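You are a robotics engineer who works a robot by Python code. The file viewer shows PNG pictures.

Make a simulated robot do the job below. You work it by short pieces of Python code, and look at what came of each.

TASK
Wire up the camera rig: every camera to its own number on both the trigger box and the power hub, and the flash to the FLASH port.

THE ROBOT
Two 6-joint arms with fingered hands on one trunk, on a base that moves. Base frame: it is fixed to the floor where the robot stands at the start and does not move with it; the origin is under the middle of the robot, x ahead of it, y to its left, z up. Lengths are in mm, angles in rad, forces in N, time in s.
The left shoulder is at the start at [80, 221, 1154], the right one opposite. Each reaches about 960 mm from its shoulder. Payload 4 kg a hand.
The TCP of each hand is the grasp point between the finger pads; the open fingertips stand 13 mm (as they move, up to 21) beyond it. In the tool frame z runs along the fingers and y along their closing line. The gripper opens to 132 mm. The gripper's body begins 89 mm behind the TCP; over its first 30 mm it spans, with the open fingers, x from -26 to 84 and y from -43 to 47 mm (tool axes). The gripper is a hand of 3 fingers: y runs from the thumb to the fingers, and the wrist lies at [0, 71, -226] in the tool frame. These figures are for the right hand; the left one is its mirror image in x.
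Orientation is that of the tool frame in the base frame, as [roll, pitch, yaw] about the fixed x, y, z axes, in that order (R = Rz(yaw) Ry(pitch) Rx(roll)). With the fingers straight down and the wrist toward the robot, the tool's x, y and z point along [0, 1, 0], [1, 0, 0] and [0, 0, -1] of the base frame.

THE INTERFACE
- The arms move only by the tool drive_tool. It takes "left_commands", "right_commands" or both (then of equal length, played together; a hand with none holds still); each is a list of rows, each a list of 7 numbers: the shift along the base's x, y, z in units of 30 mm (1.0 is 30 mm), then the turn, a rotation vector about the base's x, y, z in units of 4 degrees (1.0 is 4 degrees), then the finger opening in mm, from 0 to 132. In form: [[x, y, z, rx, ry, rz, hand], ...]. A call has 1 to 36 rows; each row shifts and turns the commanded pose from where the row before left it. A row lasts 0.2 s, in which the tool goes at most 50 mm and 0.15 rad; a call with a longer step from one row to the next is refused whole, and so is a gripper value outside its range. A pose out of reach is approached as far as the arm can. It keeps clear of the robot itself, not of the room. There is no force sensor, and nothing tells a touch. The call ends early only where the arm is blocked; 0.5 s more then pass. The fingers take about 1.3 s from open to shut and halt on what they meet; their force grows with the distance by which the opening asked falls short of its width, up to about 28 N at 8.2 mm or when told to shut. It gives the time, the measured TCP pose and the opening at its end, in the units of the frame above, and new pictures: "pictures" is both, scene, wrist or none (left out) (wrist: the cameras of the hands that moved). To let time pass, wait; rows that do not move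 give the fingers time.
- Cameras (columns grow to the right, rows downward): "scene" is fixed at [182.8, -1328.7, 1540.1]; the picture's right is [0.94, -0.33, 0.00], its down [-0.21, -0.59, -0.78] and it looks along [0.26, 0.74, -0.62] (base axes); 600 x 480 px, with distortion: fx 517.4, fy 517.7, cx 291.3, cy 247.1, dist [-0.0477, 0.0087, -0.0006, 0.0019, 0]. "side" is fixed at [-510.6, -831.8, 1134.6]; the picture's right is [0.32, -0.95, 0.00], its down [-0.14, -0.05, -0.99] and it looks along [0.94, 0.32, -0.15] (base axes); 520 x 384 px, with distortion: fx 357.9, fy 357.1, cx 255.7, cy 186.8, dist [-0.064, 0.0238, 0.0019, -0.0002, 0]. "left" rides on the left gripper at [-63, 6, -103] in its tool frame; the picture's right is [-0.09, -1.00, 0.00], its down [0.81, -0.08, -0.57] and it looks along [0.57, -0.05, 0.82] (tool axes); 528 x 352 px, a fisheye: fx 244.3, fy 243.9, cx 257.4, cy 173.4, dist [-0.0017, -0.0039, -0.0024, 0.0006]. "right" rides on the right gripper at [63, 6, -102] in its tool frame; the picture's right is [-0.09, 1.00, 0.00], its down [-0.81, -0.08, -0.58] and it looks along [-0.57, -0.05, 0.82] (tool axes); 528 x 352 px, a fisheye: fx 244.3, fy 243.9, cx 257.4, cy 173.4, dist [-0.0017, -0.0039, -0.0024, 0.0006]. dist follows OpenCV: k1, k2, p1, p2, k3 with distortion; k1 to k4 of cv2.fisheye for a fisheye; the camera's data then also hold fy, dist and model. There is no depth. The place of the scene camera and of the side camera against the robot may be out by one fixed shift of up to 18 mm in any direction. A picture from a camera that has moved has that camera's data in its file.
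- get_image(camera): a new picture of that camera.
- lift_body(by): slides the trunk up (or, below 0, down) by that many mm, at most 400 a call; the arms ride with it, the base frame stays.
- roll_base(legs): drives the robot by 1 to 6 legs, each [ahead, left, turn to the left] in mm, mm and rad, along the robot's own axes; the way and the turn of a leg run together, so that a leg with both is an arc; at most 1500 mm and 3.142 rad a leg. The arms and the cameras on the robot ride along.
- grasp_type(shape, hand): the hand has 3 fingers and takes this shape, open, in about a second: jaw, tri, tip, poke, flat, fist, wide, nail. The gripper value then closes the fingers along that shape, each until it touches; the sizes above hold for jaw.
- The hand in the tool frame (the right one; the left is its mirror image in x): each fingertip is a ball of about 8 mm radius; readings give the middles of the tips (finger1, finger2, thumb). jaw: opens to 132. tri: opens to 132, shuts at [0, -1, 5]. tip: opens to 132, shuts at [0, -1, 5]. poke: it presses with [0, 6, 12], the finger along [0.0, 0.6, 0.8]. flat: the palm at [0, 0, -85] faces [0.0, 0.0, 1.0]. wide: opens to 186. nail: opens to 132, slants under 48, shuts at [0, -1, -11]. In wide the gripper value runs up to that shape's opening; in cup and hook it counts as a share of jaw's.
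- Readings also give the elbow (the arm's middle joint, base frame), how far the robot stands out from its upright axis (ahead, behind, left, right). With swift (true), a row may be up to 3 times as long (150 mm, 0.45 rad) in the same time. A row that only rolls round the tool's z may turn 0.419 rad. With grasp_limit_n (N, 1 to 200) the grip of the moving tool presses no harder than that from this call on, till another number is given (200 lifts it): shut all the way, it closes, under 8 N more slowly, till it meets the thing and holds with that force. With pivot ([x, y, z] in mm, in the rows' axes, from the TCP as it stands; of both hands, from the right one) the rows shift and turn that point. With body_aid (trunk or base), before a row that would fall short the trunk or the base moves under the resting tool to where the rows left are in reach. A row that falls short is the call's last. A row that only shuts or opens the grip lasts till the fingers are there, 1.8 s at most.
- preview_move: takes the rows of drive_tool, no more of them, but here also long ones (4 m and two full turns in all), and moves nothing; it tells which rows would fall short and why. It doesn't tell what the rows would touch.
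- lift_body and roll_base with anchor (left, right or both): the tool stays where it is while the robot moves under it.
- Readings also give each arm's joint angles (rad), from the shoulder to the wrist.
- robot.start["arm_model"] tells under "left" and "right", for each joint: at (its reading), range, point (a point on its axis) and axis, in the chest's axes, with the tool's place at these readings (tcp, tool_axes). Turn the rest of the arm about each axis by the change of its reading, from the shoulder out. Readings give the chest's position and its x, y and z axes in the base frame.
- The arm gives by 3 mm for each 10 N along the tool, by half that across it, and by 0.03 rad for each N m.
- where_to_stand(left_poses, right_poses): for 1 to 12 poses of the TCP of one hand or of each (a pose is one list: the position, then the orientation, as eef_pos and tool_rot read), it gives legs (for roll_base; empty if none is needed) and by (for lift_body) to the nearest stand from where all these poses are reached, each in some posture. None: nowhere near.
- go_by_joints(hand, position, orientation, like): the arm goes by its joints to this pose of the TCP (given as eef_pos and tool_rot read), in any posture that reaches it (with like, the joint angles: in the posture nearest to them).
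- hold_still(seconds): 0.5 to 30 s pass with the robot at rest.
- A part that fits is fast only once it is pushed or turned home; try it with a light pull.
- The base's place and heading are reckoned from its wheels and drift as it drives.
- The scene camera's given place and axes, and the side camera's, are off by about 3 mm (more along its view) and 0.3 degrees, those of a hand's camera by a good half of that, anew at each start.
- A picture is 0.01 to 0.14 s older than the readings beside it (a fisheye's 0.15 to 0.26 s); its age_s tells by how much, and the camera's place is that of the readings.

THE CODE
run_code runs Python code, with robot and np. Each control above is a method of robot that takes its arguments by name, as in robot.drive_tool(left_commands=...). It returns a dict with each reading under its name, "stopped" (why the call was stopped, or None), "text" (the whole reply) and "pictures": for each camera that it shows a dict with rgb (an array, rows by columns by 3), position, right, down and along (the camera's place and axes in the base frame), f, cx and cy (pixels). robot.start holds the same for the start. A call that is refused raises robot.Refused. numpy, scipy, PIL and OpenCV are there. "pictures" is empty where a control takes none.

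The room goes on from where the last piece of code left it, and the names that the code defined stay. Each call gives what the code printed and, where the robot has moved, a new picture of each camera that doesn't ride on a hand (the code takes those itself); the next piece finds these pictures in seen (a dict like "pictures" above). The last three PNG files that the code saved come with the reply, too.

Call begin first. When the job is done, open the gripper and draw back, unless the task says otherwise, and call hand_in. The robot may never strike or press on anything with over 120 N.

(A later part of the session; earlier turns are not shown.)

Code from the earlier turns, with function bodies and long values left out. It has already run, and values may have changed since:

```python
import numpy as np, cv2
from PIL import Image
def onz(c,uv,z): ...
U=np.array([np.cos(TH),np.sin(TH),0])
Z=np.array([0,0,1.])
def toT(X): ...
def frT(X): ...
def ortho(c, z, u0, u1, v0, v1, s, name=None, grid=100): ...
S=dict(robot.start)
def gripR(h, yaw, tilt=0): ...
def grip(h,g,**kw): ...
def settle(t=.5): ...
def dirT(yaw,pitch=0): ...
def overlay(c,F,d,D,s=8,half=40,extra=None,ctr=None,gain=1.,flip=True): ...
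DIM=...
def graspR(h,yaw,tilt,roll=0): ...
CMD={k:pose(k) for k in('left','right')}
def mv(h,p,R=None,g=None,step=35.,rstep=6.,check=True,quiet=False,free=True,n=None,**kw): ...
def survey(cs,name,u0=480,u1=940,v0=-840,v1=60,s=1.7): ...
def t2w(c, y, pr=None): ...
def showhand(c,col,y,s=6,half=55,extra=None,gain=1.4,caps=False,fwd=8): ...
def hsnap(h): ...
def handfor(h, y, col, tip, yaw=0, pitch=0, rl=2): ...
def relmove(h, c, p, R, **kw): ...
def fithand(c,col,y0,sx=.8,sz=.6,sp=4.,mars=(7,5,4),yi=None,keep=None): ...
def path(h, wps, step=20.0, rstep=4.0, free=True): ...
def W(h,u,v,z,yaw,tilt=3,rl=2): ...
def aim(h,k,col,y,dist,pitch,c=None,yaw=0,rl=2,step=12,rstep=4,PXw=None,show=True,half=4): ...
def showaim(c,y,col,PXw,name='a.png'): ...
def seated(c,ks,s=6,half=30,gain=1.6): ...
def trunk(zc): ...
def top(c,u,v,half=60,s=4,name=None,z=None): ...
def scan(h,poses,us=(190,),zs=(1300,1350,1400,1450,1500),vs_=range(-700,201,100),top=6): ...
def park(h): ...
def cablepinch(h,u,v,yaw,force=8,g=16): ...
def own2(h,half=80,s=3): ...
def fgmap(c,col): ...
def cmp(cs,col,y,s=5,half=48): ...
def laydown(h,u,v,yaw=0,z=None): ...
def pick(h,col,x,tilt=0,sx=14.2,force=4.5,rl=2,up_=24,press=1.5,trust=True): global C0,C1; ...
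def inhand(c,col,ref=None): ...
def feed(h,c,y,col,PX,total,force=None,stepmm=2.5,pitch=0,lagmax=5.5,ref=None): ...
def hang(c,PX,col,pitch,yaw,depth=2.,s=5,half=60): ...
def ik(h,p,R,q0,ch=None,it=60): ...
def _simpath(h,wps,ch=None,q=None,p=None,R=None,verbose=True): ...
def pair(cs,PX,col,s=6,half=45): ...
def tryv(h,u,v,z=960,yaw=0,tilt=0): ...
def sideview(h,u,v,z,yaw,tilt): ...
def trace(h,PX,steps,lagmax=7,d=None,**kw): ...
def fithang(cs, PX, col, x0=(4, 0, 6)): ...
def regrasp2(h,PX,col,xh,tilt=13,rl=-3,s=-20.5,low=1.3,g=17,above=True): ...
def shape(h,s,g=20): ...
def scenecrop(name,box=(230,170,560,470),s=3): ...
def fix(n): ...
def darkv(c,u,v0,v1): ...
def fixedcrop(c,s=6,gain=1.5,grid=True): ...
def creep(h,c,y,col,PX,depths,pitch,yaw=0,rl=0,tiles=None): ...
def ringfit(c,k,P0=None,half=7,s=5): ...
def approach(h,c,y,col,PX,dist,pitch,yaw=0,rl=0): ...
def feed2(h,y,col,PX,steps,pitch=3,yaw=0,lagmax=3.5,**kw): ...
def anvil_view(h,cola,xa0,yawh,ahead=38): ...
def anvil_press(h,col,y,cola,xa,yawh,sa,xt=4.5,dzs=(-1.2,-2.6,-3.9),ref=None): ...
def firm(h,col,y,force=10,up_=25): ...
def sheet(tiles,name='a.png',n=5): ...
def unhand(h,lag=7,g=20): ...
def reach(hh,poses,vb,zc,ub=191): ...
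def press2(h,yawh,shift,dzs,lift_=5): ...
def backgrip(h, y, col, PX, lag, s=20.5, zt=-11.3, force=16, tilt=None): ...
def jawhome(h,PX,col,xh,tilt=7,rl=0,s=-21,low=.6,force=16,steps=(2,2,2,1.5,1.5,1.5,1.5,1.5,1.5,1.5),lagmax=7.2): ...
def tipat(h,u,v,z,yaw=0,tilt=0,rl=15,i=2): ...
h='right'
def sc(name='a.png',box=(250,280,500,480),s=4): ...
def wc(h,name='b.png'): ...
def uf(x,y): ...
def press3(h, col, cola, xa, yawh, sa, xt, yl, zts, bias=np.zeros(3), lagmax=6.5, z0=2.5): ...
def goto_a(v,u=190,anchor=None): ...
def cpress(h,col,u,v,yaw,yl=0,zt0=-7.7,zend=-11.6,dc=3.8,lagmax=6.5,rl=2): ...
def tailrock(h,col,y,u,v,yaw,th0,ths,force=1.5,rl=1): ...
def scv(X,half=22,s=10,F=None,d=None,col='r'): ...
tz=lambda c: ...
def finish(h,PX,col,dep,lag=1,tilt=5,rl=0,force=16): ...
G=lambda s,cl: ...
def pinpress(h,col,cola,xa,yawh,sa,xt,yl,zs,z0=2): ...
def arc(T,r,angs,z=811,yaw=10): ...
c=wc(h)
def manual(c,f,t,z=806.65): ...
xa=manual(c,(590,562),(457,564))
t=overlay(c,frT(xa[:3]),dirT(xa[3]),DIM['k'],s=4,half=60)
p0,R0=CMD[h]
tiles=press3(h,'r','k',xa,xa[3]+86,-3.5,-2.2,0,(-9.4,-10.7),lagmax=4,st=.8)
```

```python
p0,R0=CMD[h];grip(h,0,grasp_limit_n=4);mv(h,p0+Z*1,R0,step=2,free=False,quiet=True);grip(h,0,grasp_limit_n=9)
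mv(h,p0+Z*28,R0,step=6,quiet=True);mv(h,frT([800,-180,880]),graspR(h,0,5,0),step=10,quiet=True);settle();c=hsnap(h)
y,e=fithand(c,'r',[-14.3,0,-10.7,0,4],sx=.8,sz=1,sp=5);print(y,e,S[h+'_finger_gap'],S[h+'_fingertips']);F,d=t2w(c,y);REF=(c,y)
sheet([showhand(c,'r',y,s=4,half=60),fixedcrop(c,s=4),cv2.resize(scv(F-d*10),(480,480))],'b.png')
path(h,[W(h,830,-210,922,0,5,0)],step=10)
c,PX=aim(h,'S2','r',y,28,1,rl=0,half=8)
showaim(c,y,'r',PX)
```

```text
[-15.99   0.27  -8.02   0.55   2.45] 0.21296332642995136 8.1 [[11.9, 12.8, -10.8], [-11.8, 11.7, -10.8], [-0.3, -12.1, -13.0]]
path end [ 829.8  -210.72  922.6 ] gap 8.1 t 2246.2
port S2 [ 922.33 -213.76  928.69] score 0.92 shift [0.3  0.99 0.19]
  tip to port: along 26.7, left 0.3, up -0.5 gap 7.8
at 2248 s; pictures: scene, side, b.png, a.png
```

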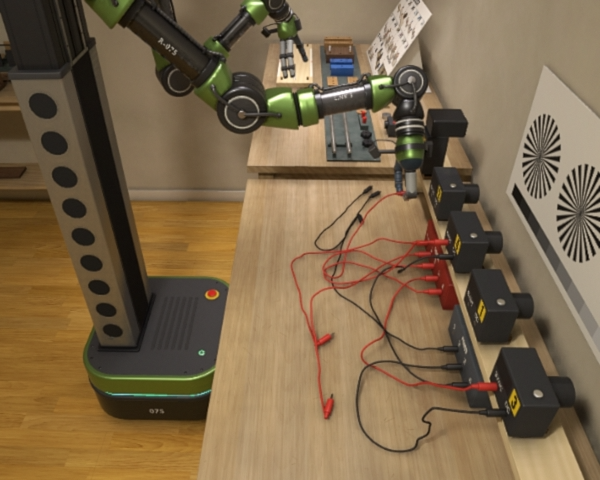

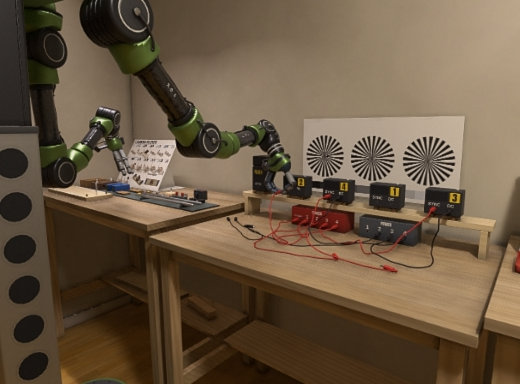

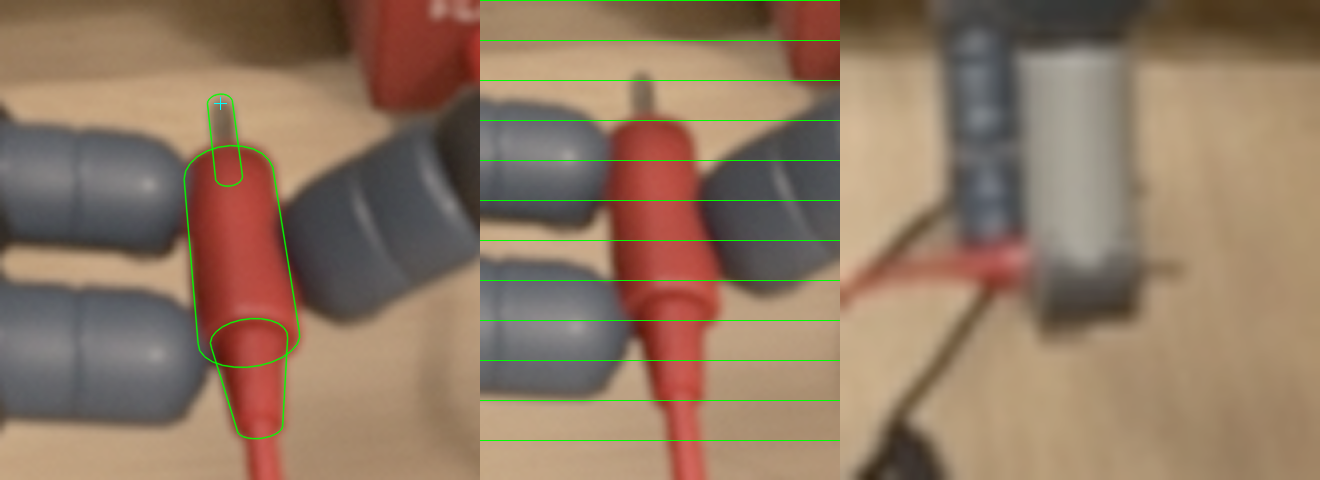

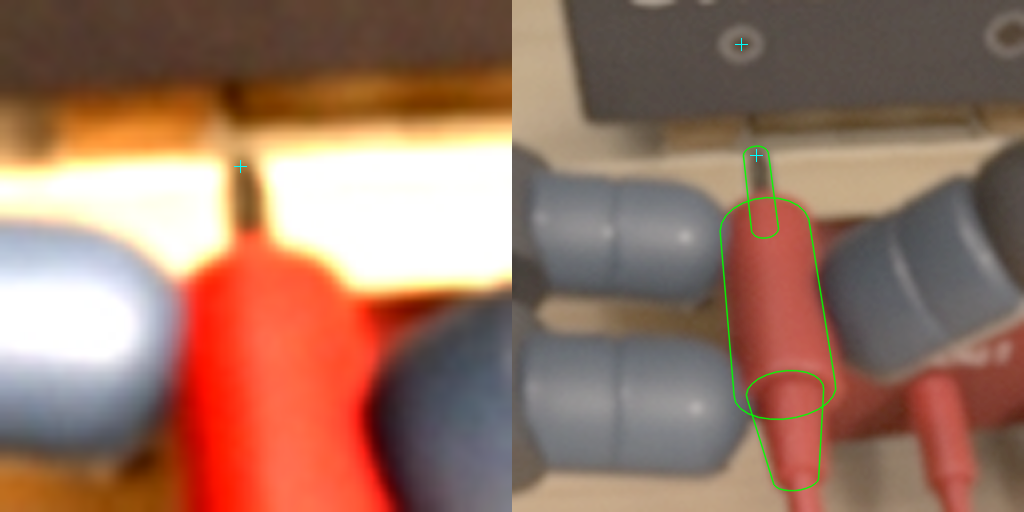

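```python
y=np.array([-15.2,.15,-9.2,.4,4.3])
c,PX=aim(h,'S2','r',y,16,1,c=c,rl=0,PXw=PX,step=6)
c,PX=aim(h,'S2','r',y,8,1,c=c,rl=0,PXw=PX,step=4,half=3)
showaim(c,y,'r',PX)
```

```text
port S2 [ 922.51 -214.38  928.68] score 0.92 shift [ 0.3  -0.22  0.18]
  tip to port: along 17.2, left -0.4, up -0.4 gap 7.8
port S2 [ 921.8  -214.46  928.17] score 0.83 shift [-0.59 -0.17 -0.33]
  tip to port: along 7.7, left -0.0, up 0.1 gap 7.3
at 2251 s; pictures: scene, side, a.png
```

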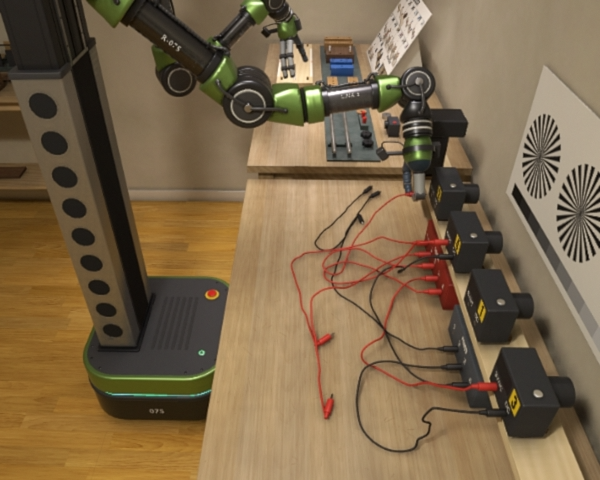

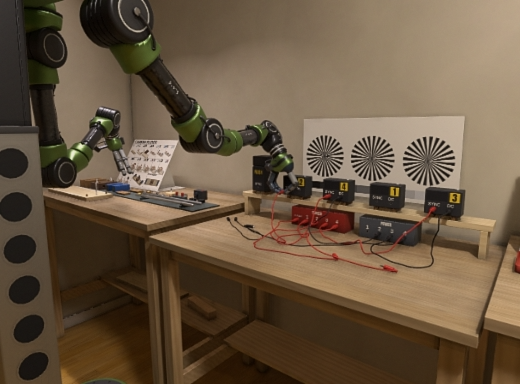

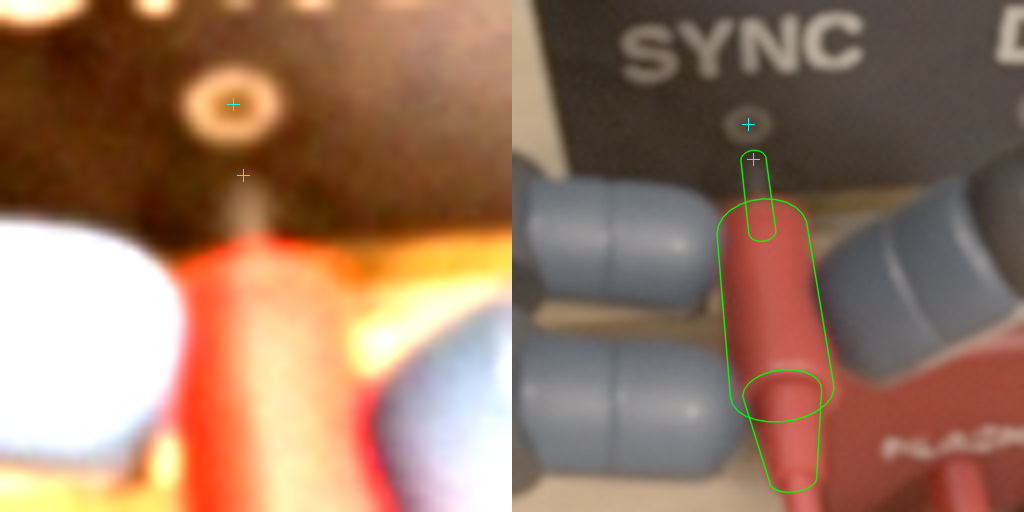

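```python
y=np.array([-15.3,0,-8.8,.2,4.3])
PX=frT([922.2,-214.4,928.5])
p,R=handfor(h,y,'r',PX-dirT(0,1)*2.5,0,1,0);relmove(h,c,p,R,step=3,quiet=True,grasp_limit_n=7);settle();c=hsnap(h);t0=showhand(c,'r',y,s=4,half=44,gain=1.8)
c,tiles=feed2(h,y,'r',PX,[2,2,2,2,2,2],pitch=0,lagmax=2.8)
sheet([t0]+tiles,n=4)
```

```text
tip-port [-0.6  0.4  0. ] lag [ 0.2 -0.6 -0.3] gap 7.4
  tip-port [ 1.6 -1.1 -0.2] lag [ 0.1  0.9 -0. ] gap 7.4
  tip-port [ 2.8 -0.5  0.1] lag [ 0.9  0.3 -0.3] gap 7.5
  tip-port [ 5.5 -0.9 -0.6] lag [0.1 0.6 0.4] gap 8.2
  tip-port [ 6.5 -0.6 -1.6] lag [1.1 0.4 1.4] gap 8.2
  tip-port [ 9.1 -0.5 -1.3] lag [0.6 0.3 1. ] gap 8.3
at 2260 s; pictures: scene, side, a.png
```

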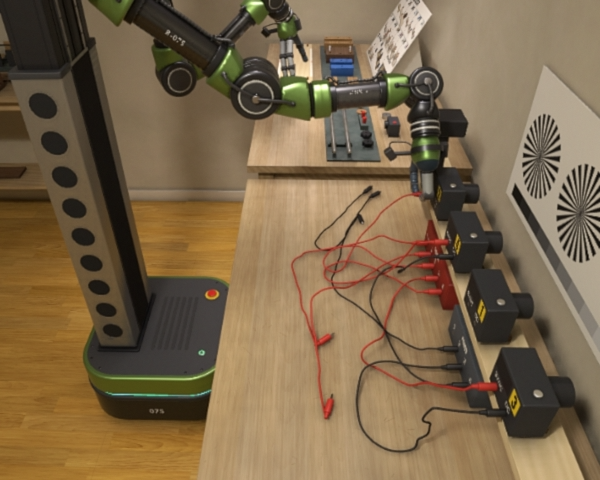

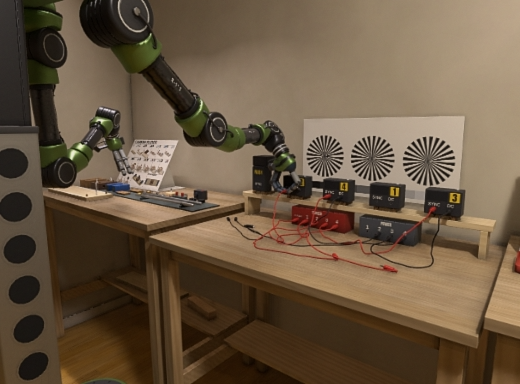

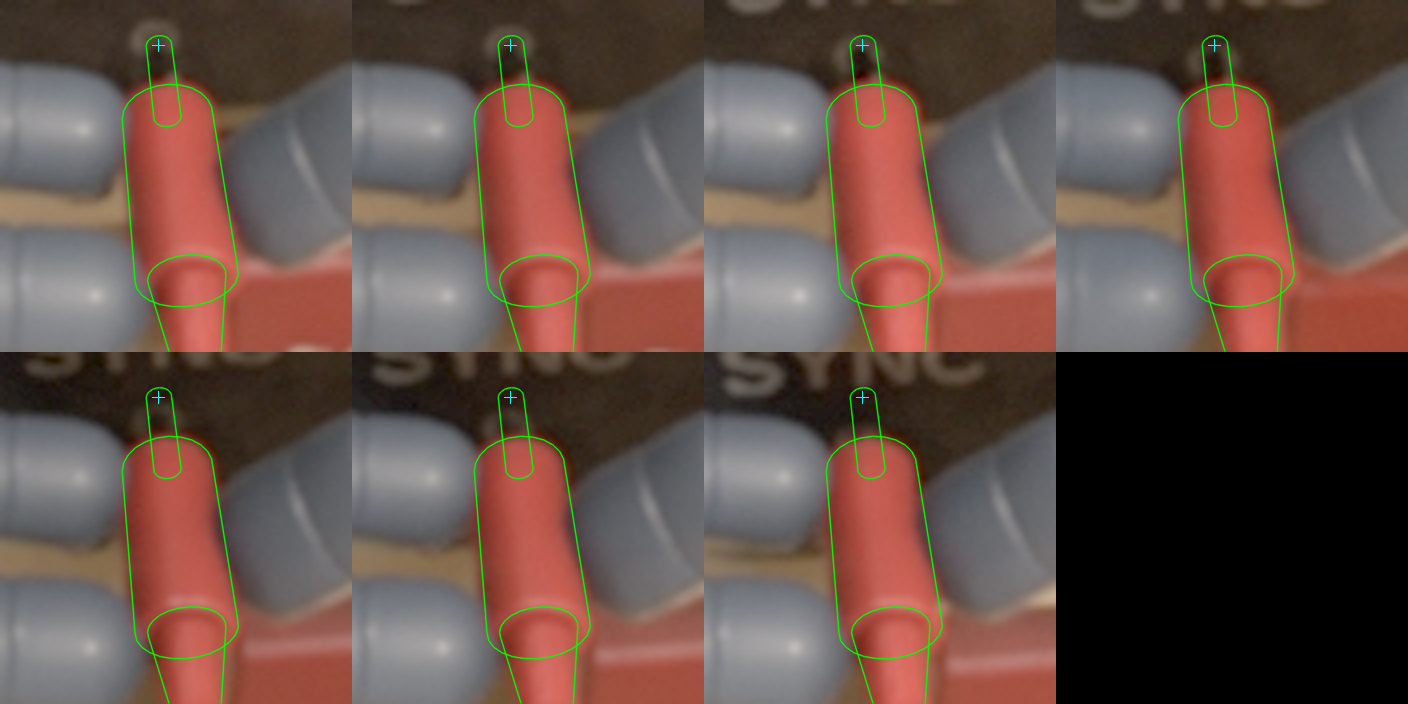

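```python
xh,t=finish(h,PX,'r',9)
p,R=CMD[h];mv(h,p-U*15+Z*18,graspR(h,0,5,0),quiet=True);settle();c=hsnap(h)
d=dirT(0,3);F=PX-d*5
sheet([t,overlay(c,F,d,DIM['r'],s=5,half=44,gain=1.7,extra=[PX]),scv(PX-U*20)])
```

```text
path end [ 878.49 -216.34  955.6 ] gap 19.5 t 2262.5
hang depth,yaw,pitch,dv,dz [ 8.76  2.81 20.48 -1.03  0.4 ] 0.36
at 2268 s; pictures: scene, side, a.png
```

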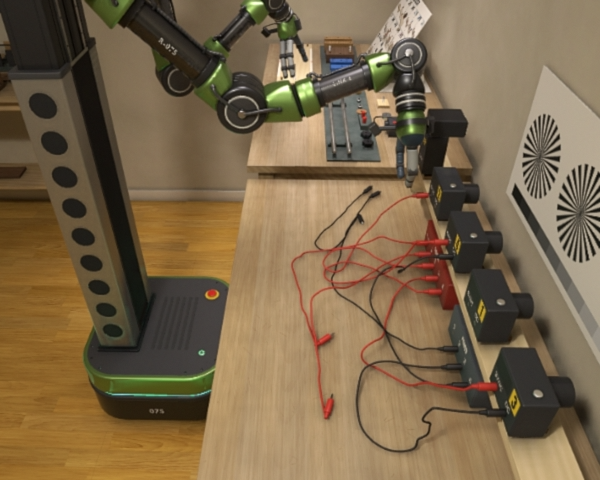

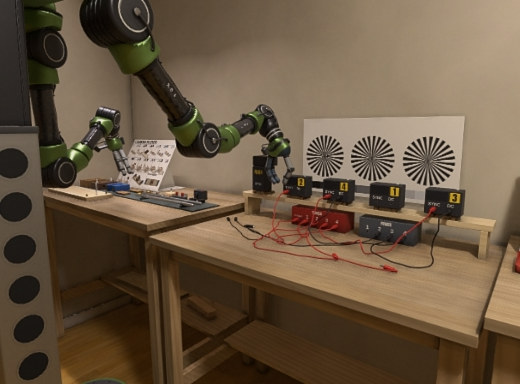

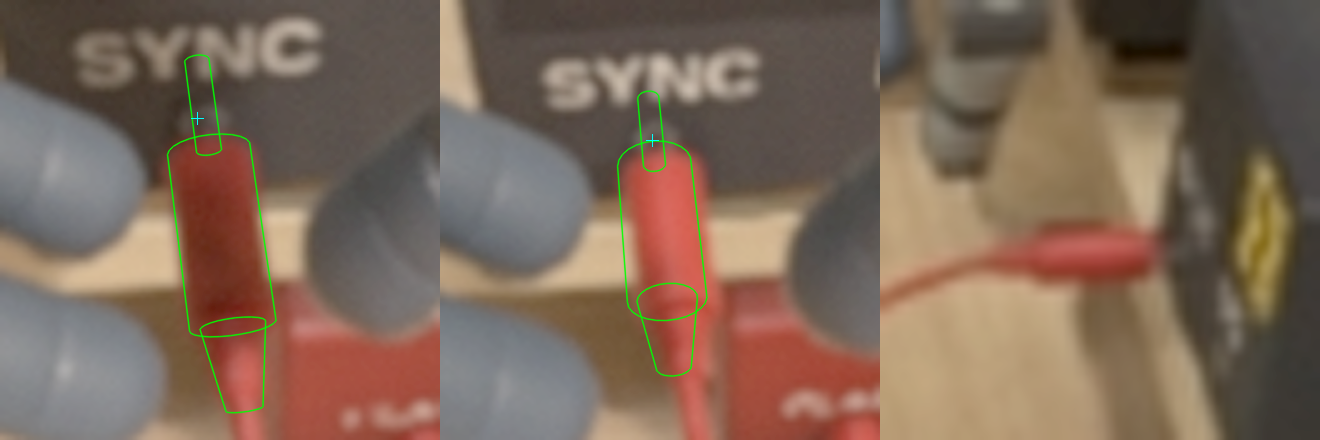

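```python
lag,tiles=jawhome(h,PX,'r',[7.7,1,3.5],tilt=5,low=.2);sheet(tiles)
```

```text
path end [ 894.79 -213.96  932.  ] gap 19.1 t 2269.6
  regrasp err [-0.18 -0.16 -0.52] cmd-pose [0.55 0.39 0.47]
  gap 6.0 [[12.3, 9.7, 5.1], [-12.1, 12.2, 5.8], [-0.2, -10.6, 3.4]]
  cmd -25.3 tcp -27.9 lag [2.7 1.8 2. ] gap 5.9
  cmd -23.3 tcp -26.3 lag [3.  0.8 0.9] gap 5.9
  cmd -21.3 tcp -24.6 lag [3.4 0.  0.8] gap 6.0
  cmd -19.8 tcp -25.2 lag [5.5 0.5 1.2] gap 6.0
  cmd -18.3 tcp -23.1 lag [4.8 0.8 0.4] gap 6.0
  cmd -16.8 tcp -21.7 lag [4.9 1.3 0.7] gap 6.0
  cmd -15.3 tcp -19.8 lag [4.6 0.9 0.6] gap 6.0
  cmd -13.8 tcp -19.5 lag [5.7 0.8 0.5] gap 6.0
  cmd -12.3 tcp -18.1 lag [5.9 2.  0.3] gap 6.0
  cmd -10.8 tcp -17.7 lag [6.9 2.  0.5] gap 6.3
  gap 6.3 [[12.3, 9.7, 5.1], [-12.1, 12.2, 5.8], [0.4, -10.6, 3.5]]
at 2282 s; pictures: scene, side, a.png
```

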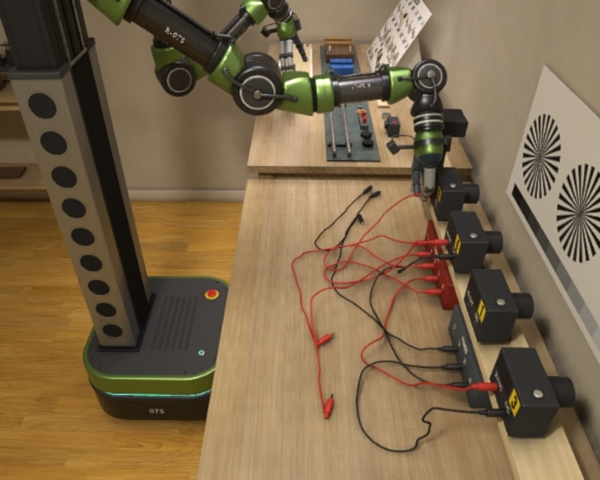

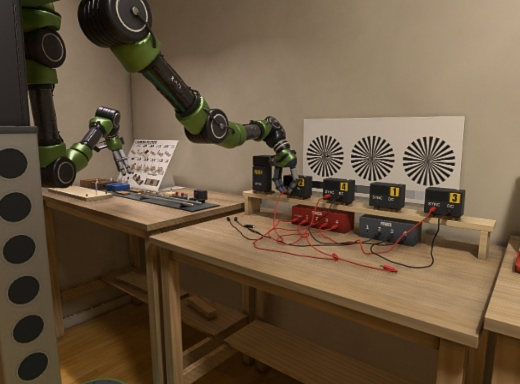

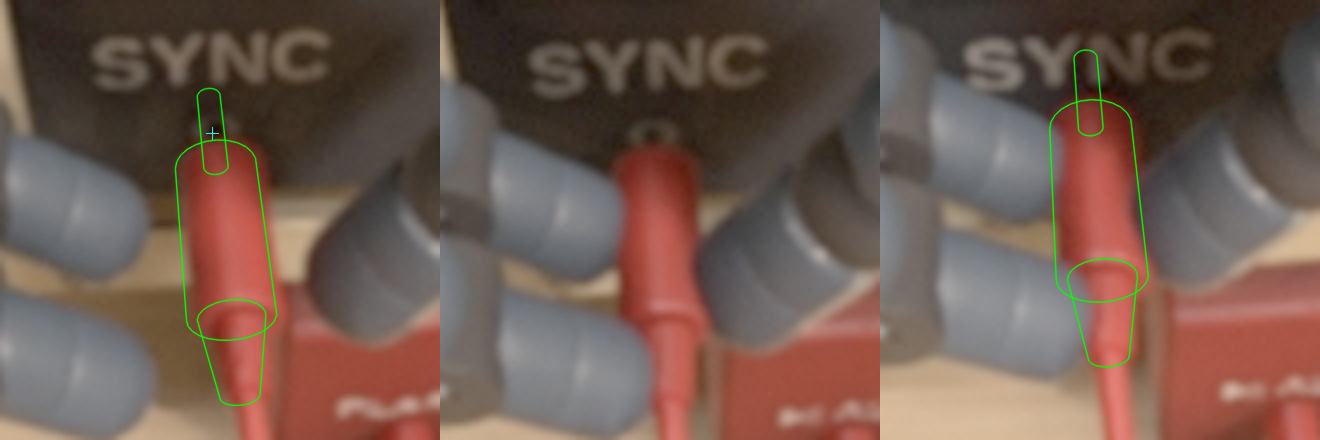

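```python
unhand(h,lag=6.9);settle();c=hsnap(h);t=seated(c,['S2'])
mv(h,frT([800,-150,975]),gripR(h,-10,14),quiet=True);t.append(cv2.resize(scv(PX-U*20,half=30,s=6),(360,360)));shape(h,'nail',132)
cs=[]
tryv(h,770,-110,885,10,3);tryv(h,680,-200,880,10,0);tryv(h,800,-30,880,35,0)
survey(cs,'a.png',u0=600,u1=930,v0=-400,v1=70,s=2.6);sheet(t,'b.png')
```

```text
path end [ 874.31 -214.6   969.9 ] gap 18.5 t 2287.6
at 2297 s; pictures: scene, side, a.png, b.png
```

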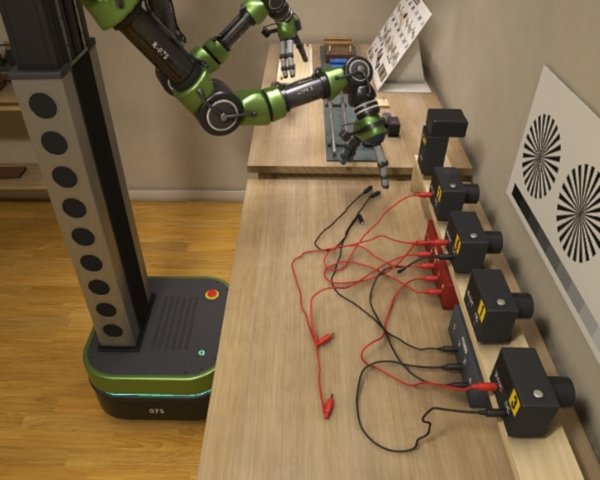

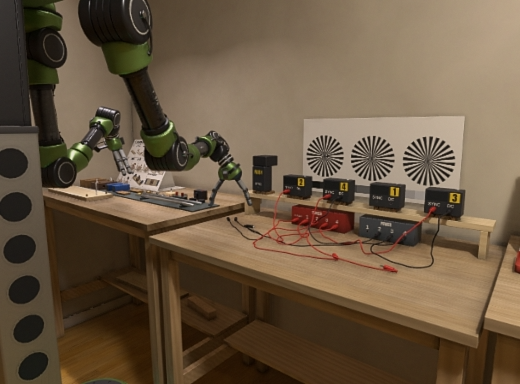

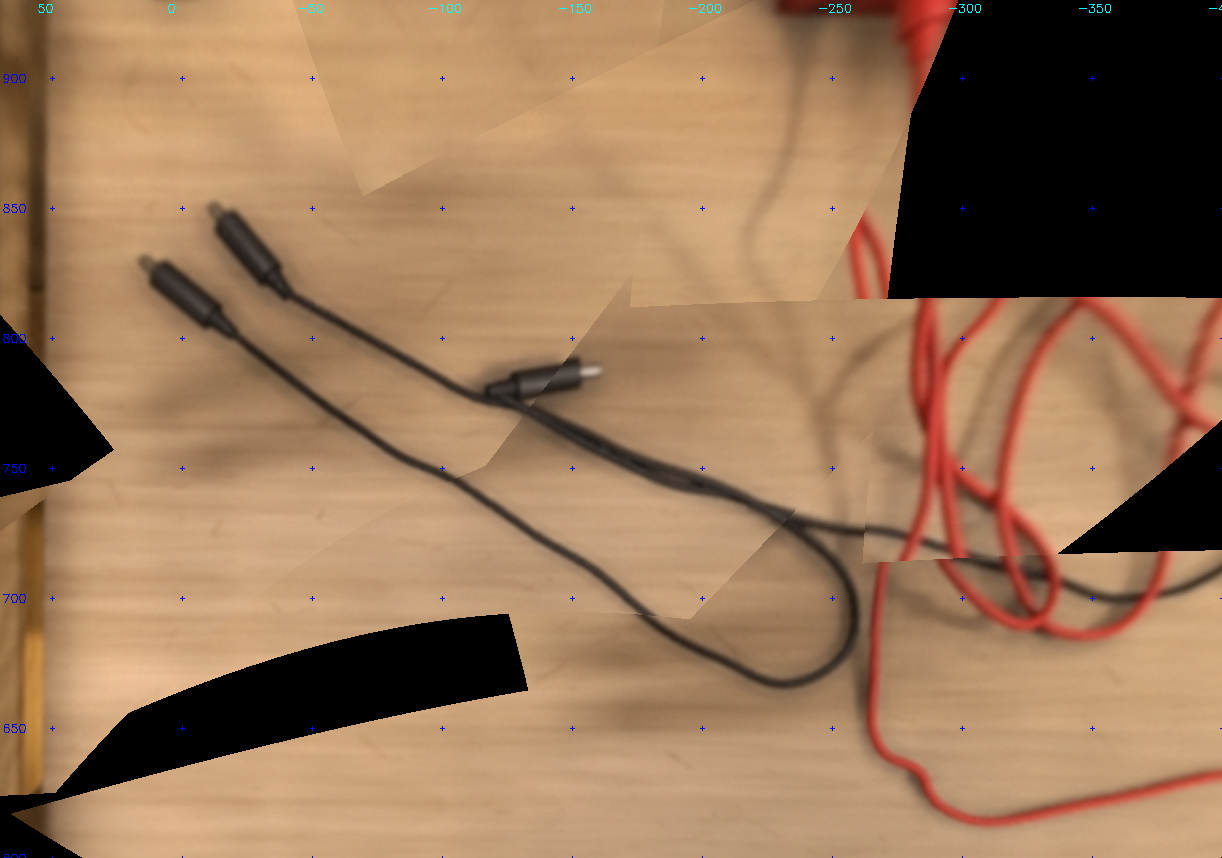

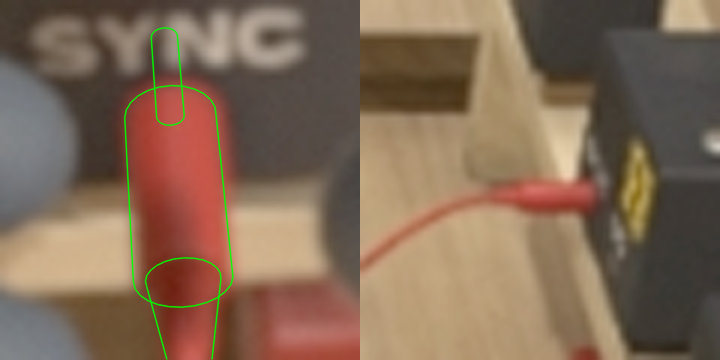

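```python
mv(h,*tipat(h,837,-4,840,40),quiet=True)
path(h,[tipat(h,837,-4,811.5,40),tipat(h,843,-14,811.5,40),tipat(h,846,-27,811.5,40)],step=5,free=False)
p,R=CMD[h];mv(h,p+Z*45,R,quiet=True);mv(h,frT([815,-5,860]),gripR(h,45,0),g=60,quiet=True);settle(2);c=hsnap(h)
top(c,810,-30,half=80,s=5,name='a.png')
```

```text
path end [800.84  27.74 836.4 ] gap 131.9 t 2301.0
at 2306 s; pictures: scene, side, a.png
```

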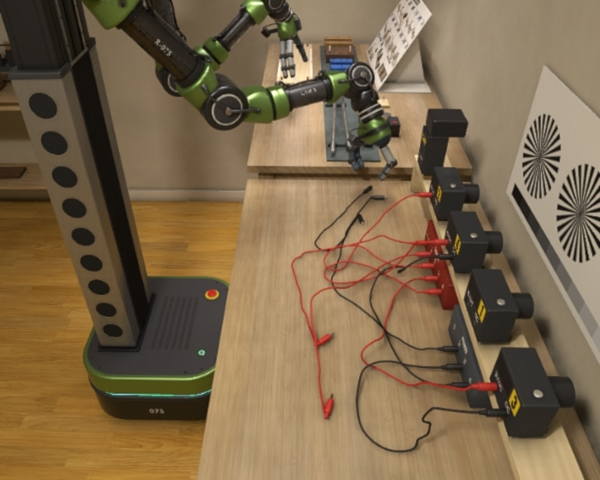

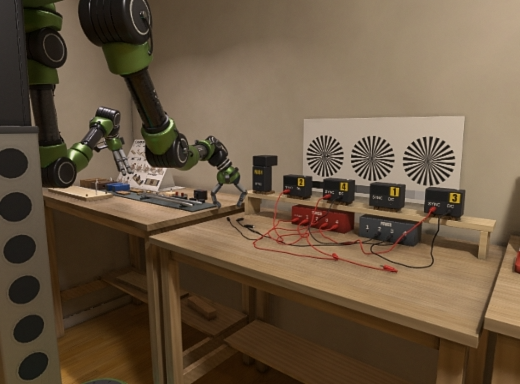

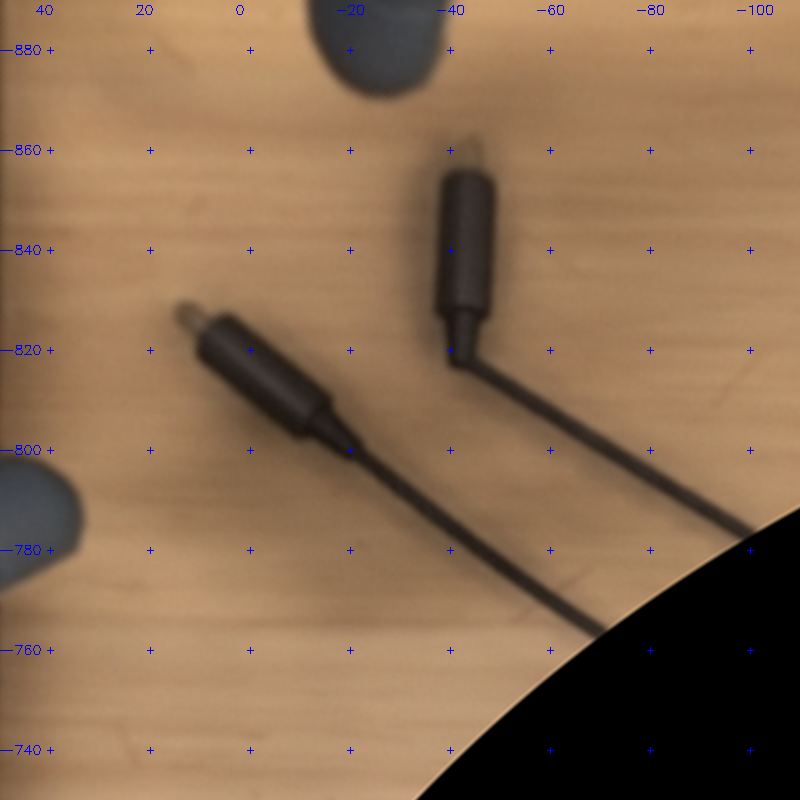

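```python
grip(h,132)
if S[h+'_finger_gap']<125: grip(h,132)
mv(h,*tipat(h,831,-10,840,40),quiet=True)
path(h,[tipat(h,831,-10,811.5,40),tipat(h,815,2,811.5,40),tipat(h,801,8,811.5,40)],step=5,free=False)
p,R=CMD[h];mv(h,p+Z*45,R,quiet=True)
for vb in (22,80,130): print(vb,reach('right',[(839,-44,799,-2,0,2),(839,-44,830,-2,0,2)],vb,1400,171))
mv(h,frT([815,-25,860]),gripR(h,20,0),g=60,quiet=True);settle(2);c=hsnap(h)
top(c,810,-30,half=80,s=5,name='a.png')
```

```text
path end [765.15  58.77 840.8 ] gap 132.0 t 2311.4
22 [-1, 0.38]
80 [0.37, 0.38]
130 [0.5, 0.39]
at 2316 s; pictures: scene, side, a.png
```

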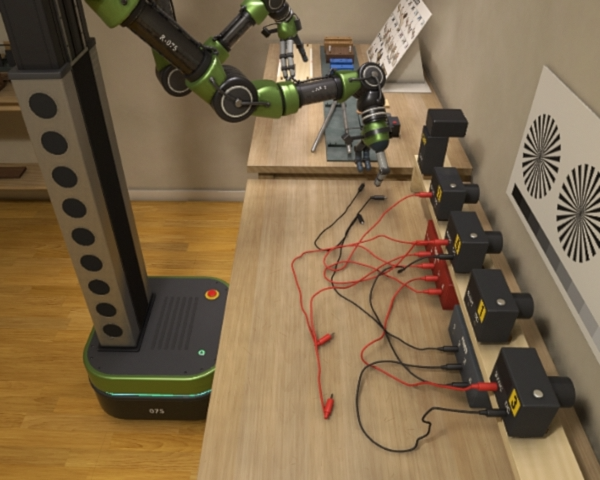

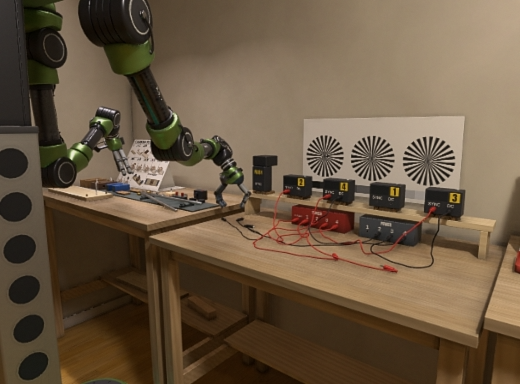

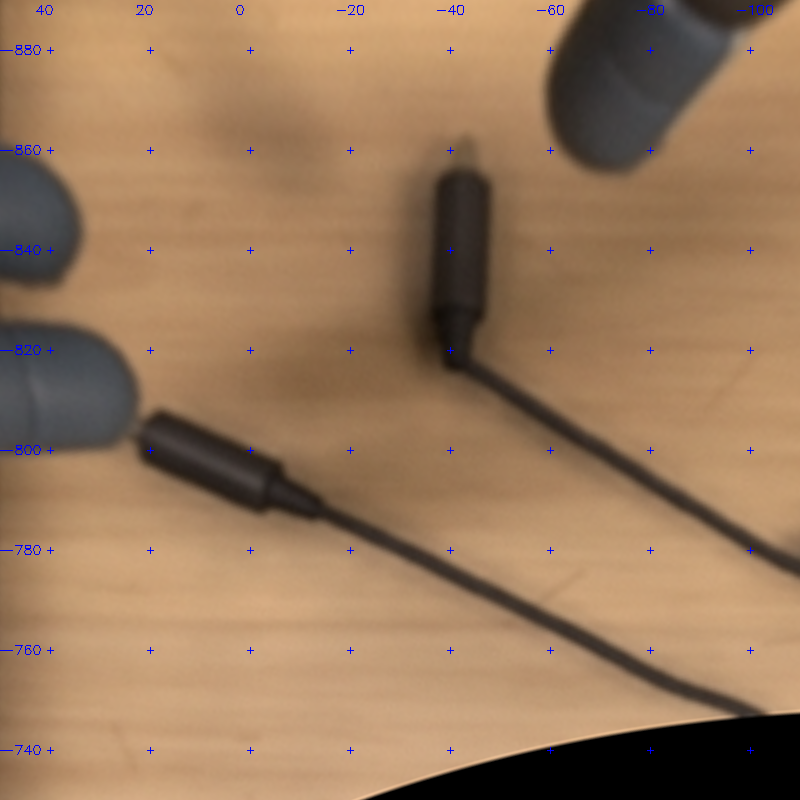

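```python
mv(h,frT([800,-60,930]),gripR(h,20,5),quiet=True);settle()
s_=fix('scene');s0=robot.start['pictures']['scene']
cr=lambda im:cv2.resize(im[60:190,290:420],None,fx=6,fy=6,interpolation=cv2.INTER_CUBIC)
sheet([cr(s0['rgb']),cr(s_['rgb'])])
d_=fix('side');d0=robot.start['pictures']['side']
cr2=lambda im:cv2.resize(im[170:240,130:250],None,fx=7,fy=7,interpolation=cv2.INTER_CUBIC)
sheet([cr2(d0['rgb']),cr2(d_['rgb'])],'b.png')
```

```text
at 2318 s; pictures: scene, side, a.png, b.png
```

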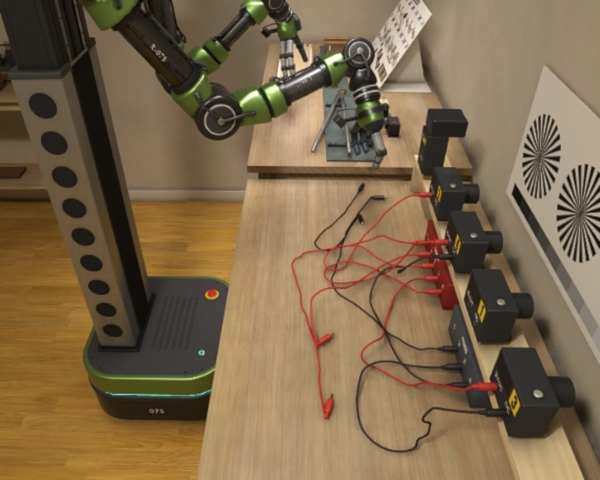

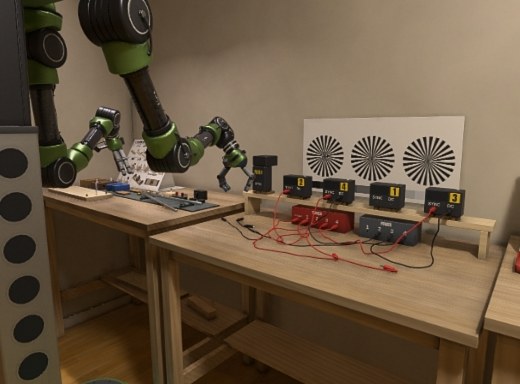

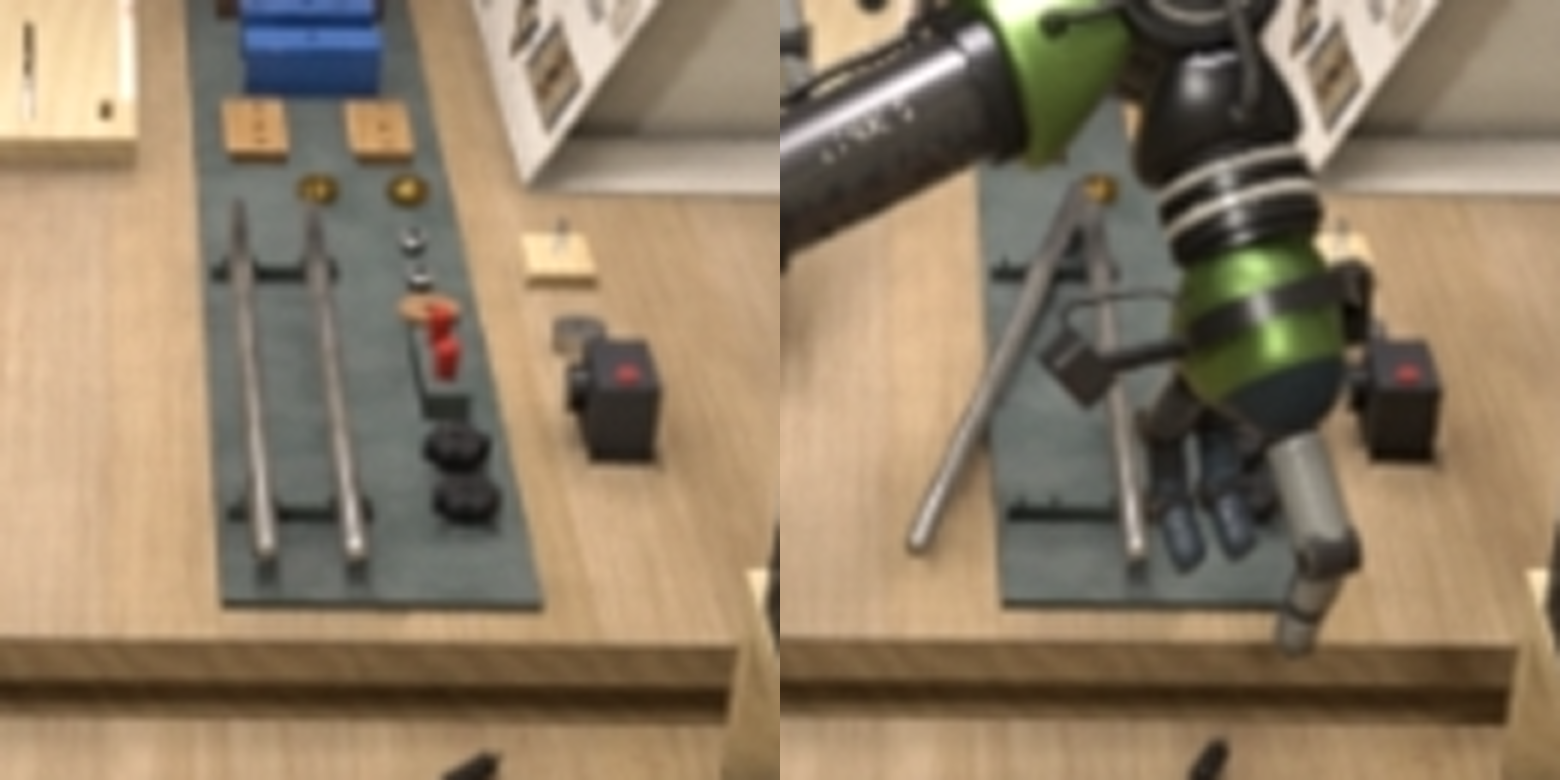

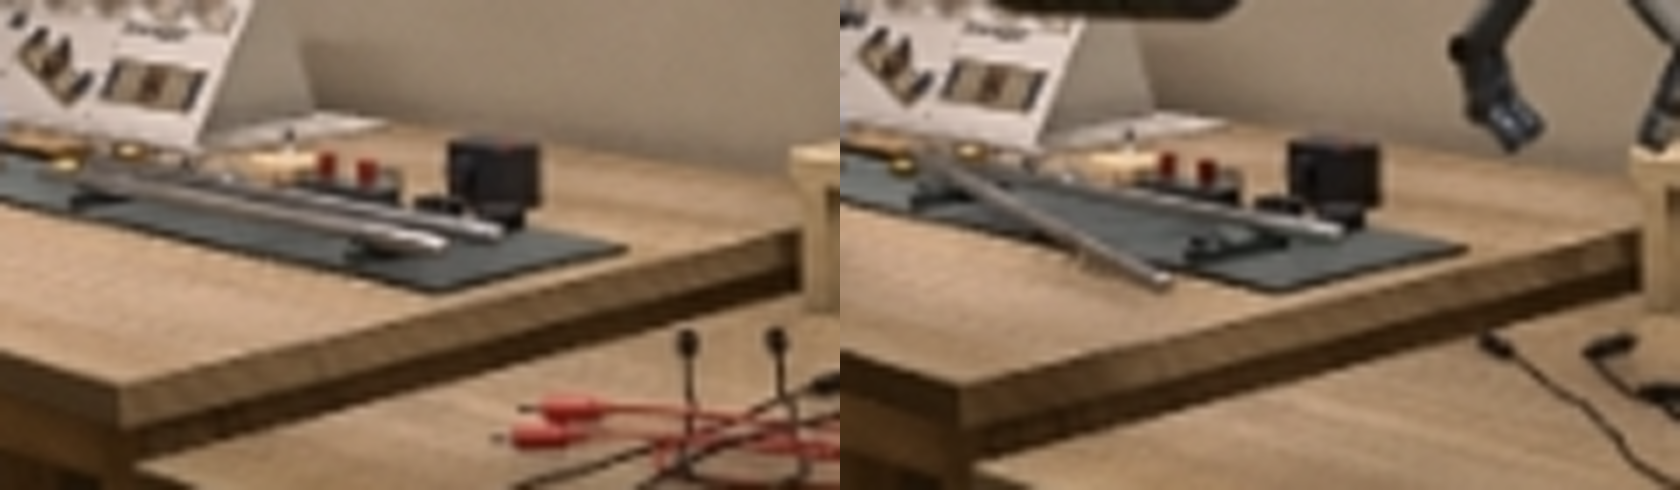

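```python
mv(h,frT([650,-330,980]),gripR(h,20,15),quiet=True)
L='left';cs=[]
tryv(L,700,330,985,0,10);ca=cs[-1];Image.fromarray(cv2.resize(ca['rgb'][::-1,::-1],None,fx=2,fy=2,interpolation=cv2.INTER_CUBIC)).save('b.png')
tryv(L,690,200,975,-20,12);tryv(L,700,450,975,0,8)
mv(L,frT([560,520,1020]),gripR(L,-10,25),quiet=True);settle()
s_=fix('scene');sheet([cr(s0['rgb']),cr(s_['rgb'])],'c.png')
sheet([ortho(c_,860,600,860,80,560,1.6,grid=50) for c_ in cs],'a.png',n=2)
```

```text
at 2329 s; pictures: scene, side, b.png, c.png, a.png
```

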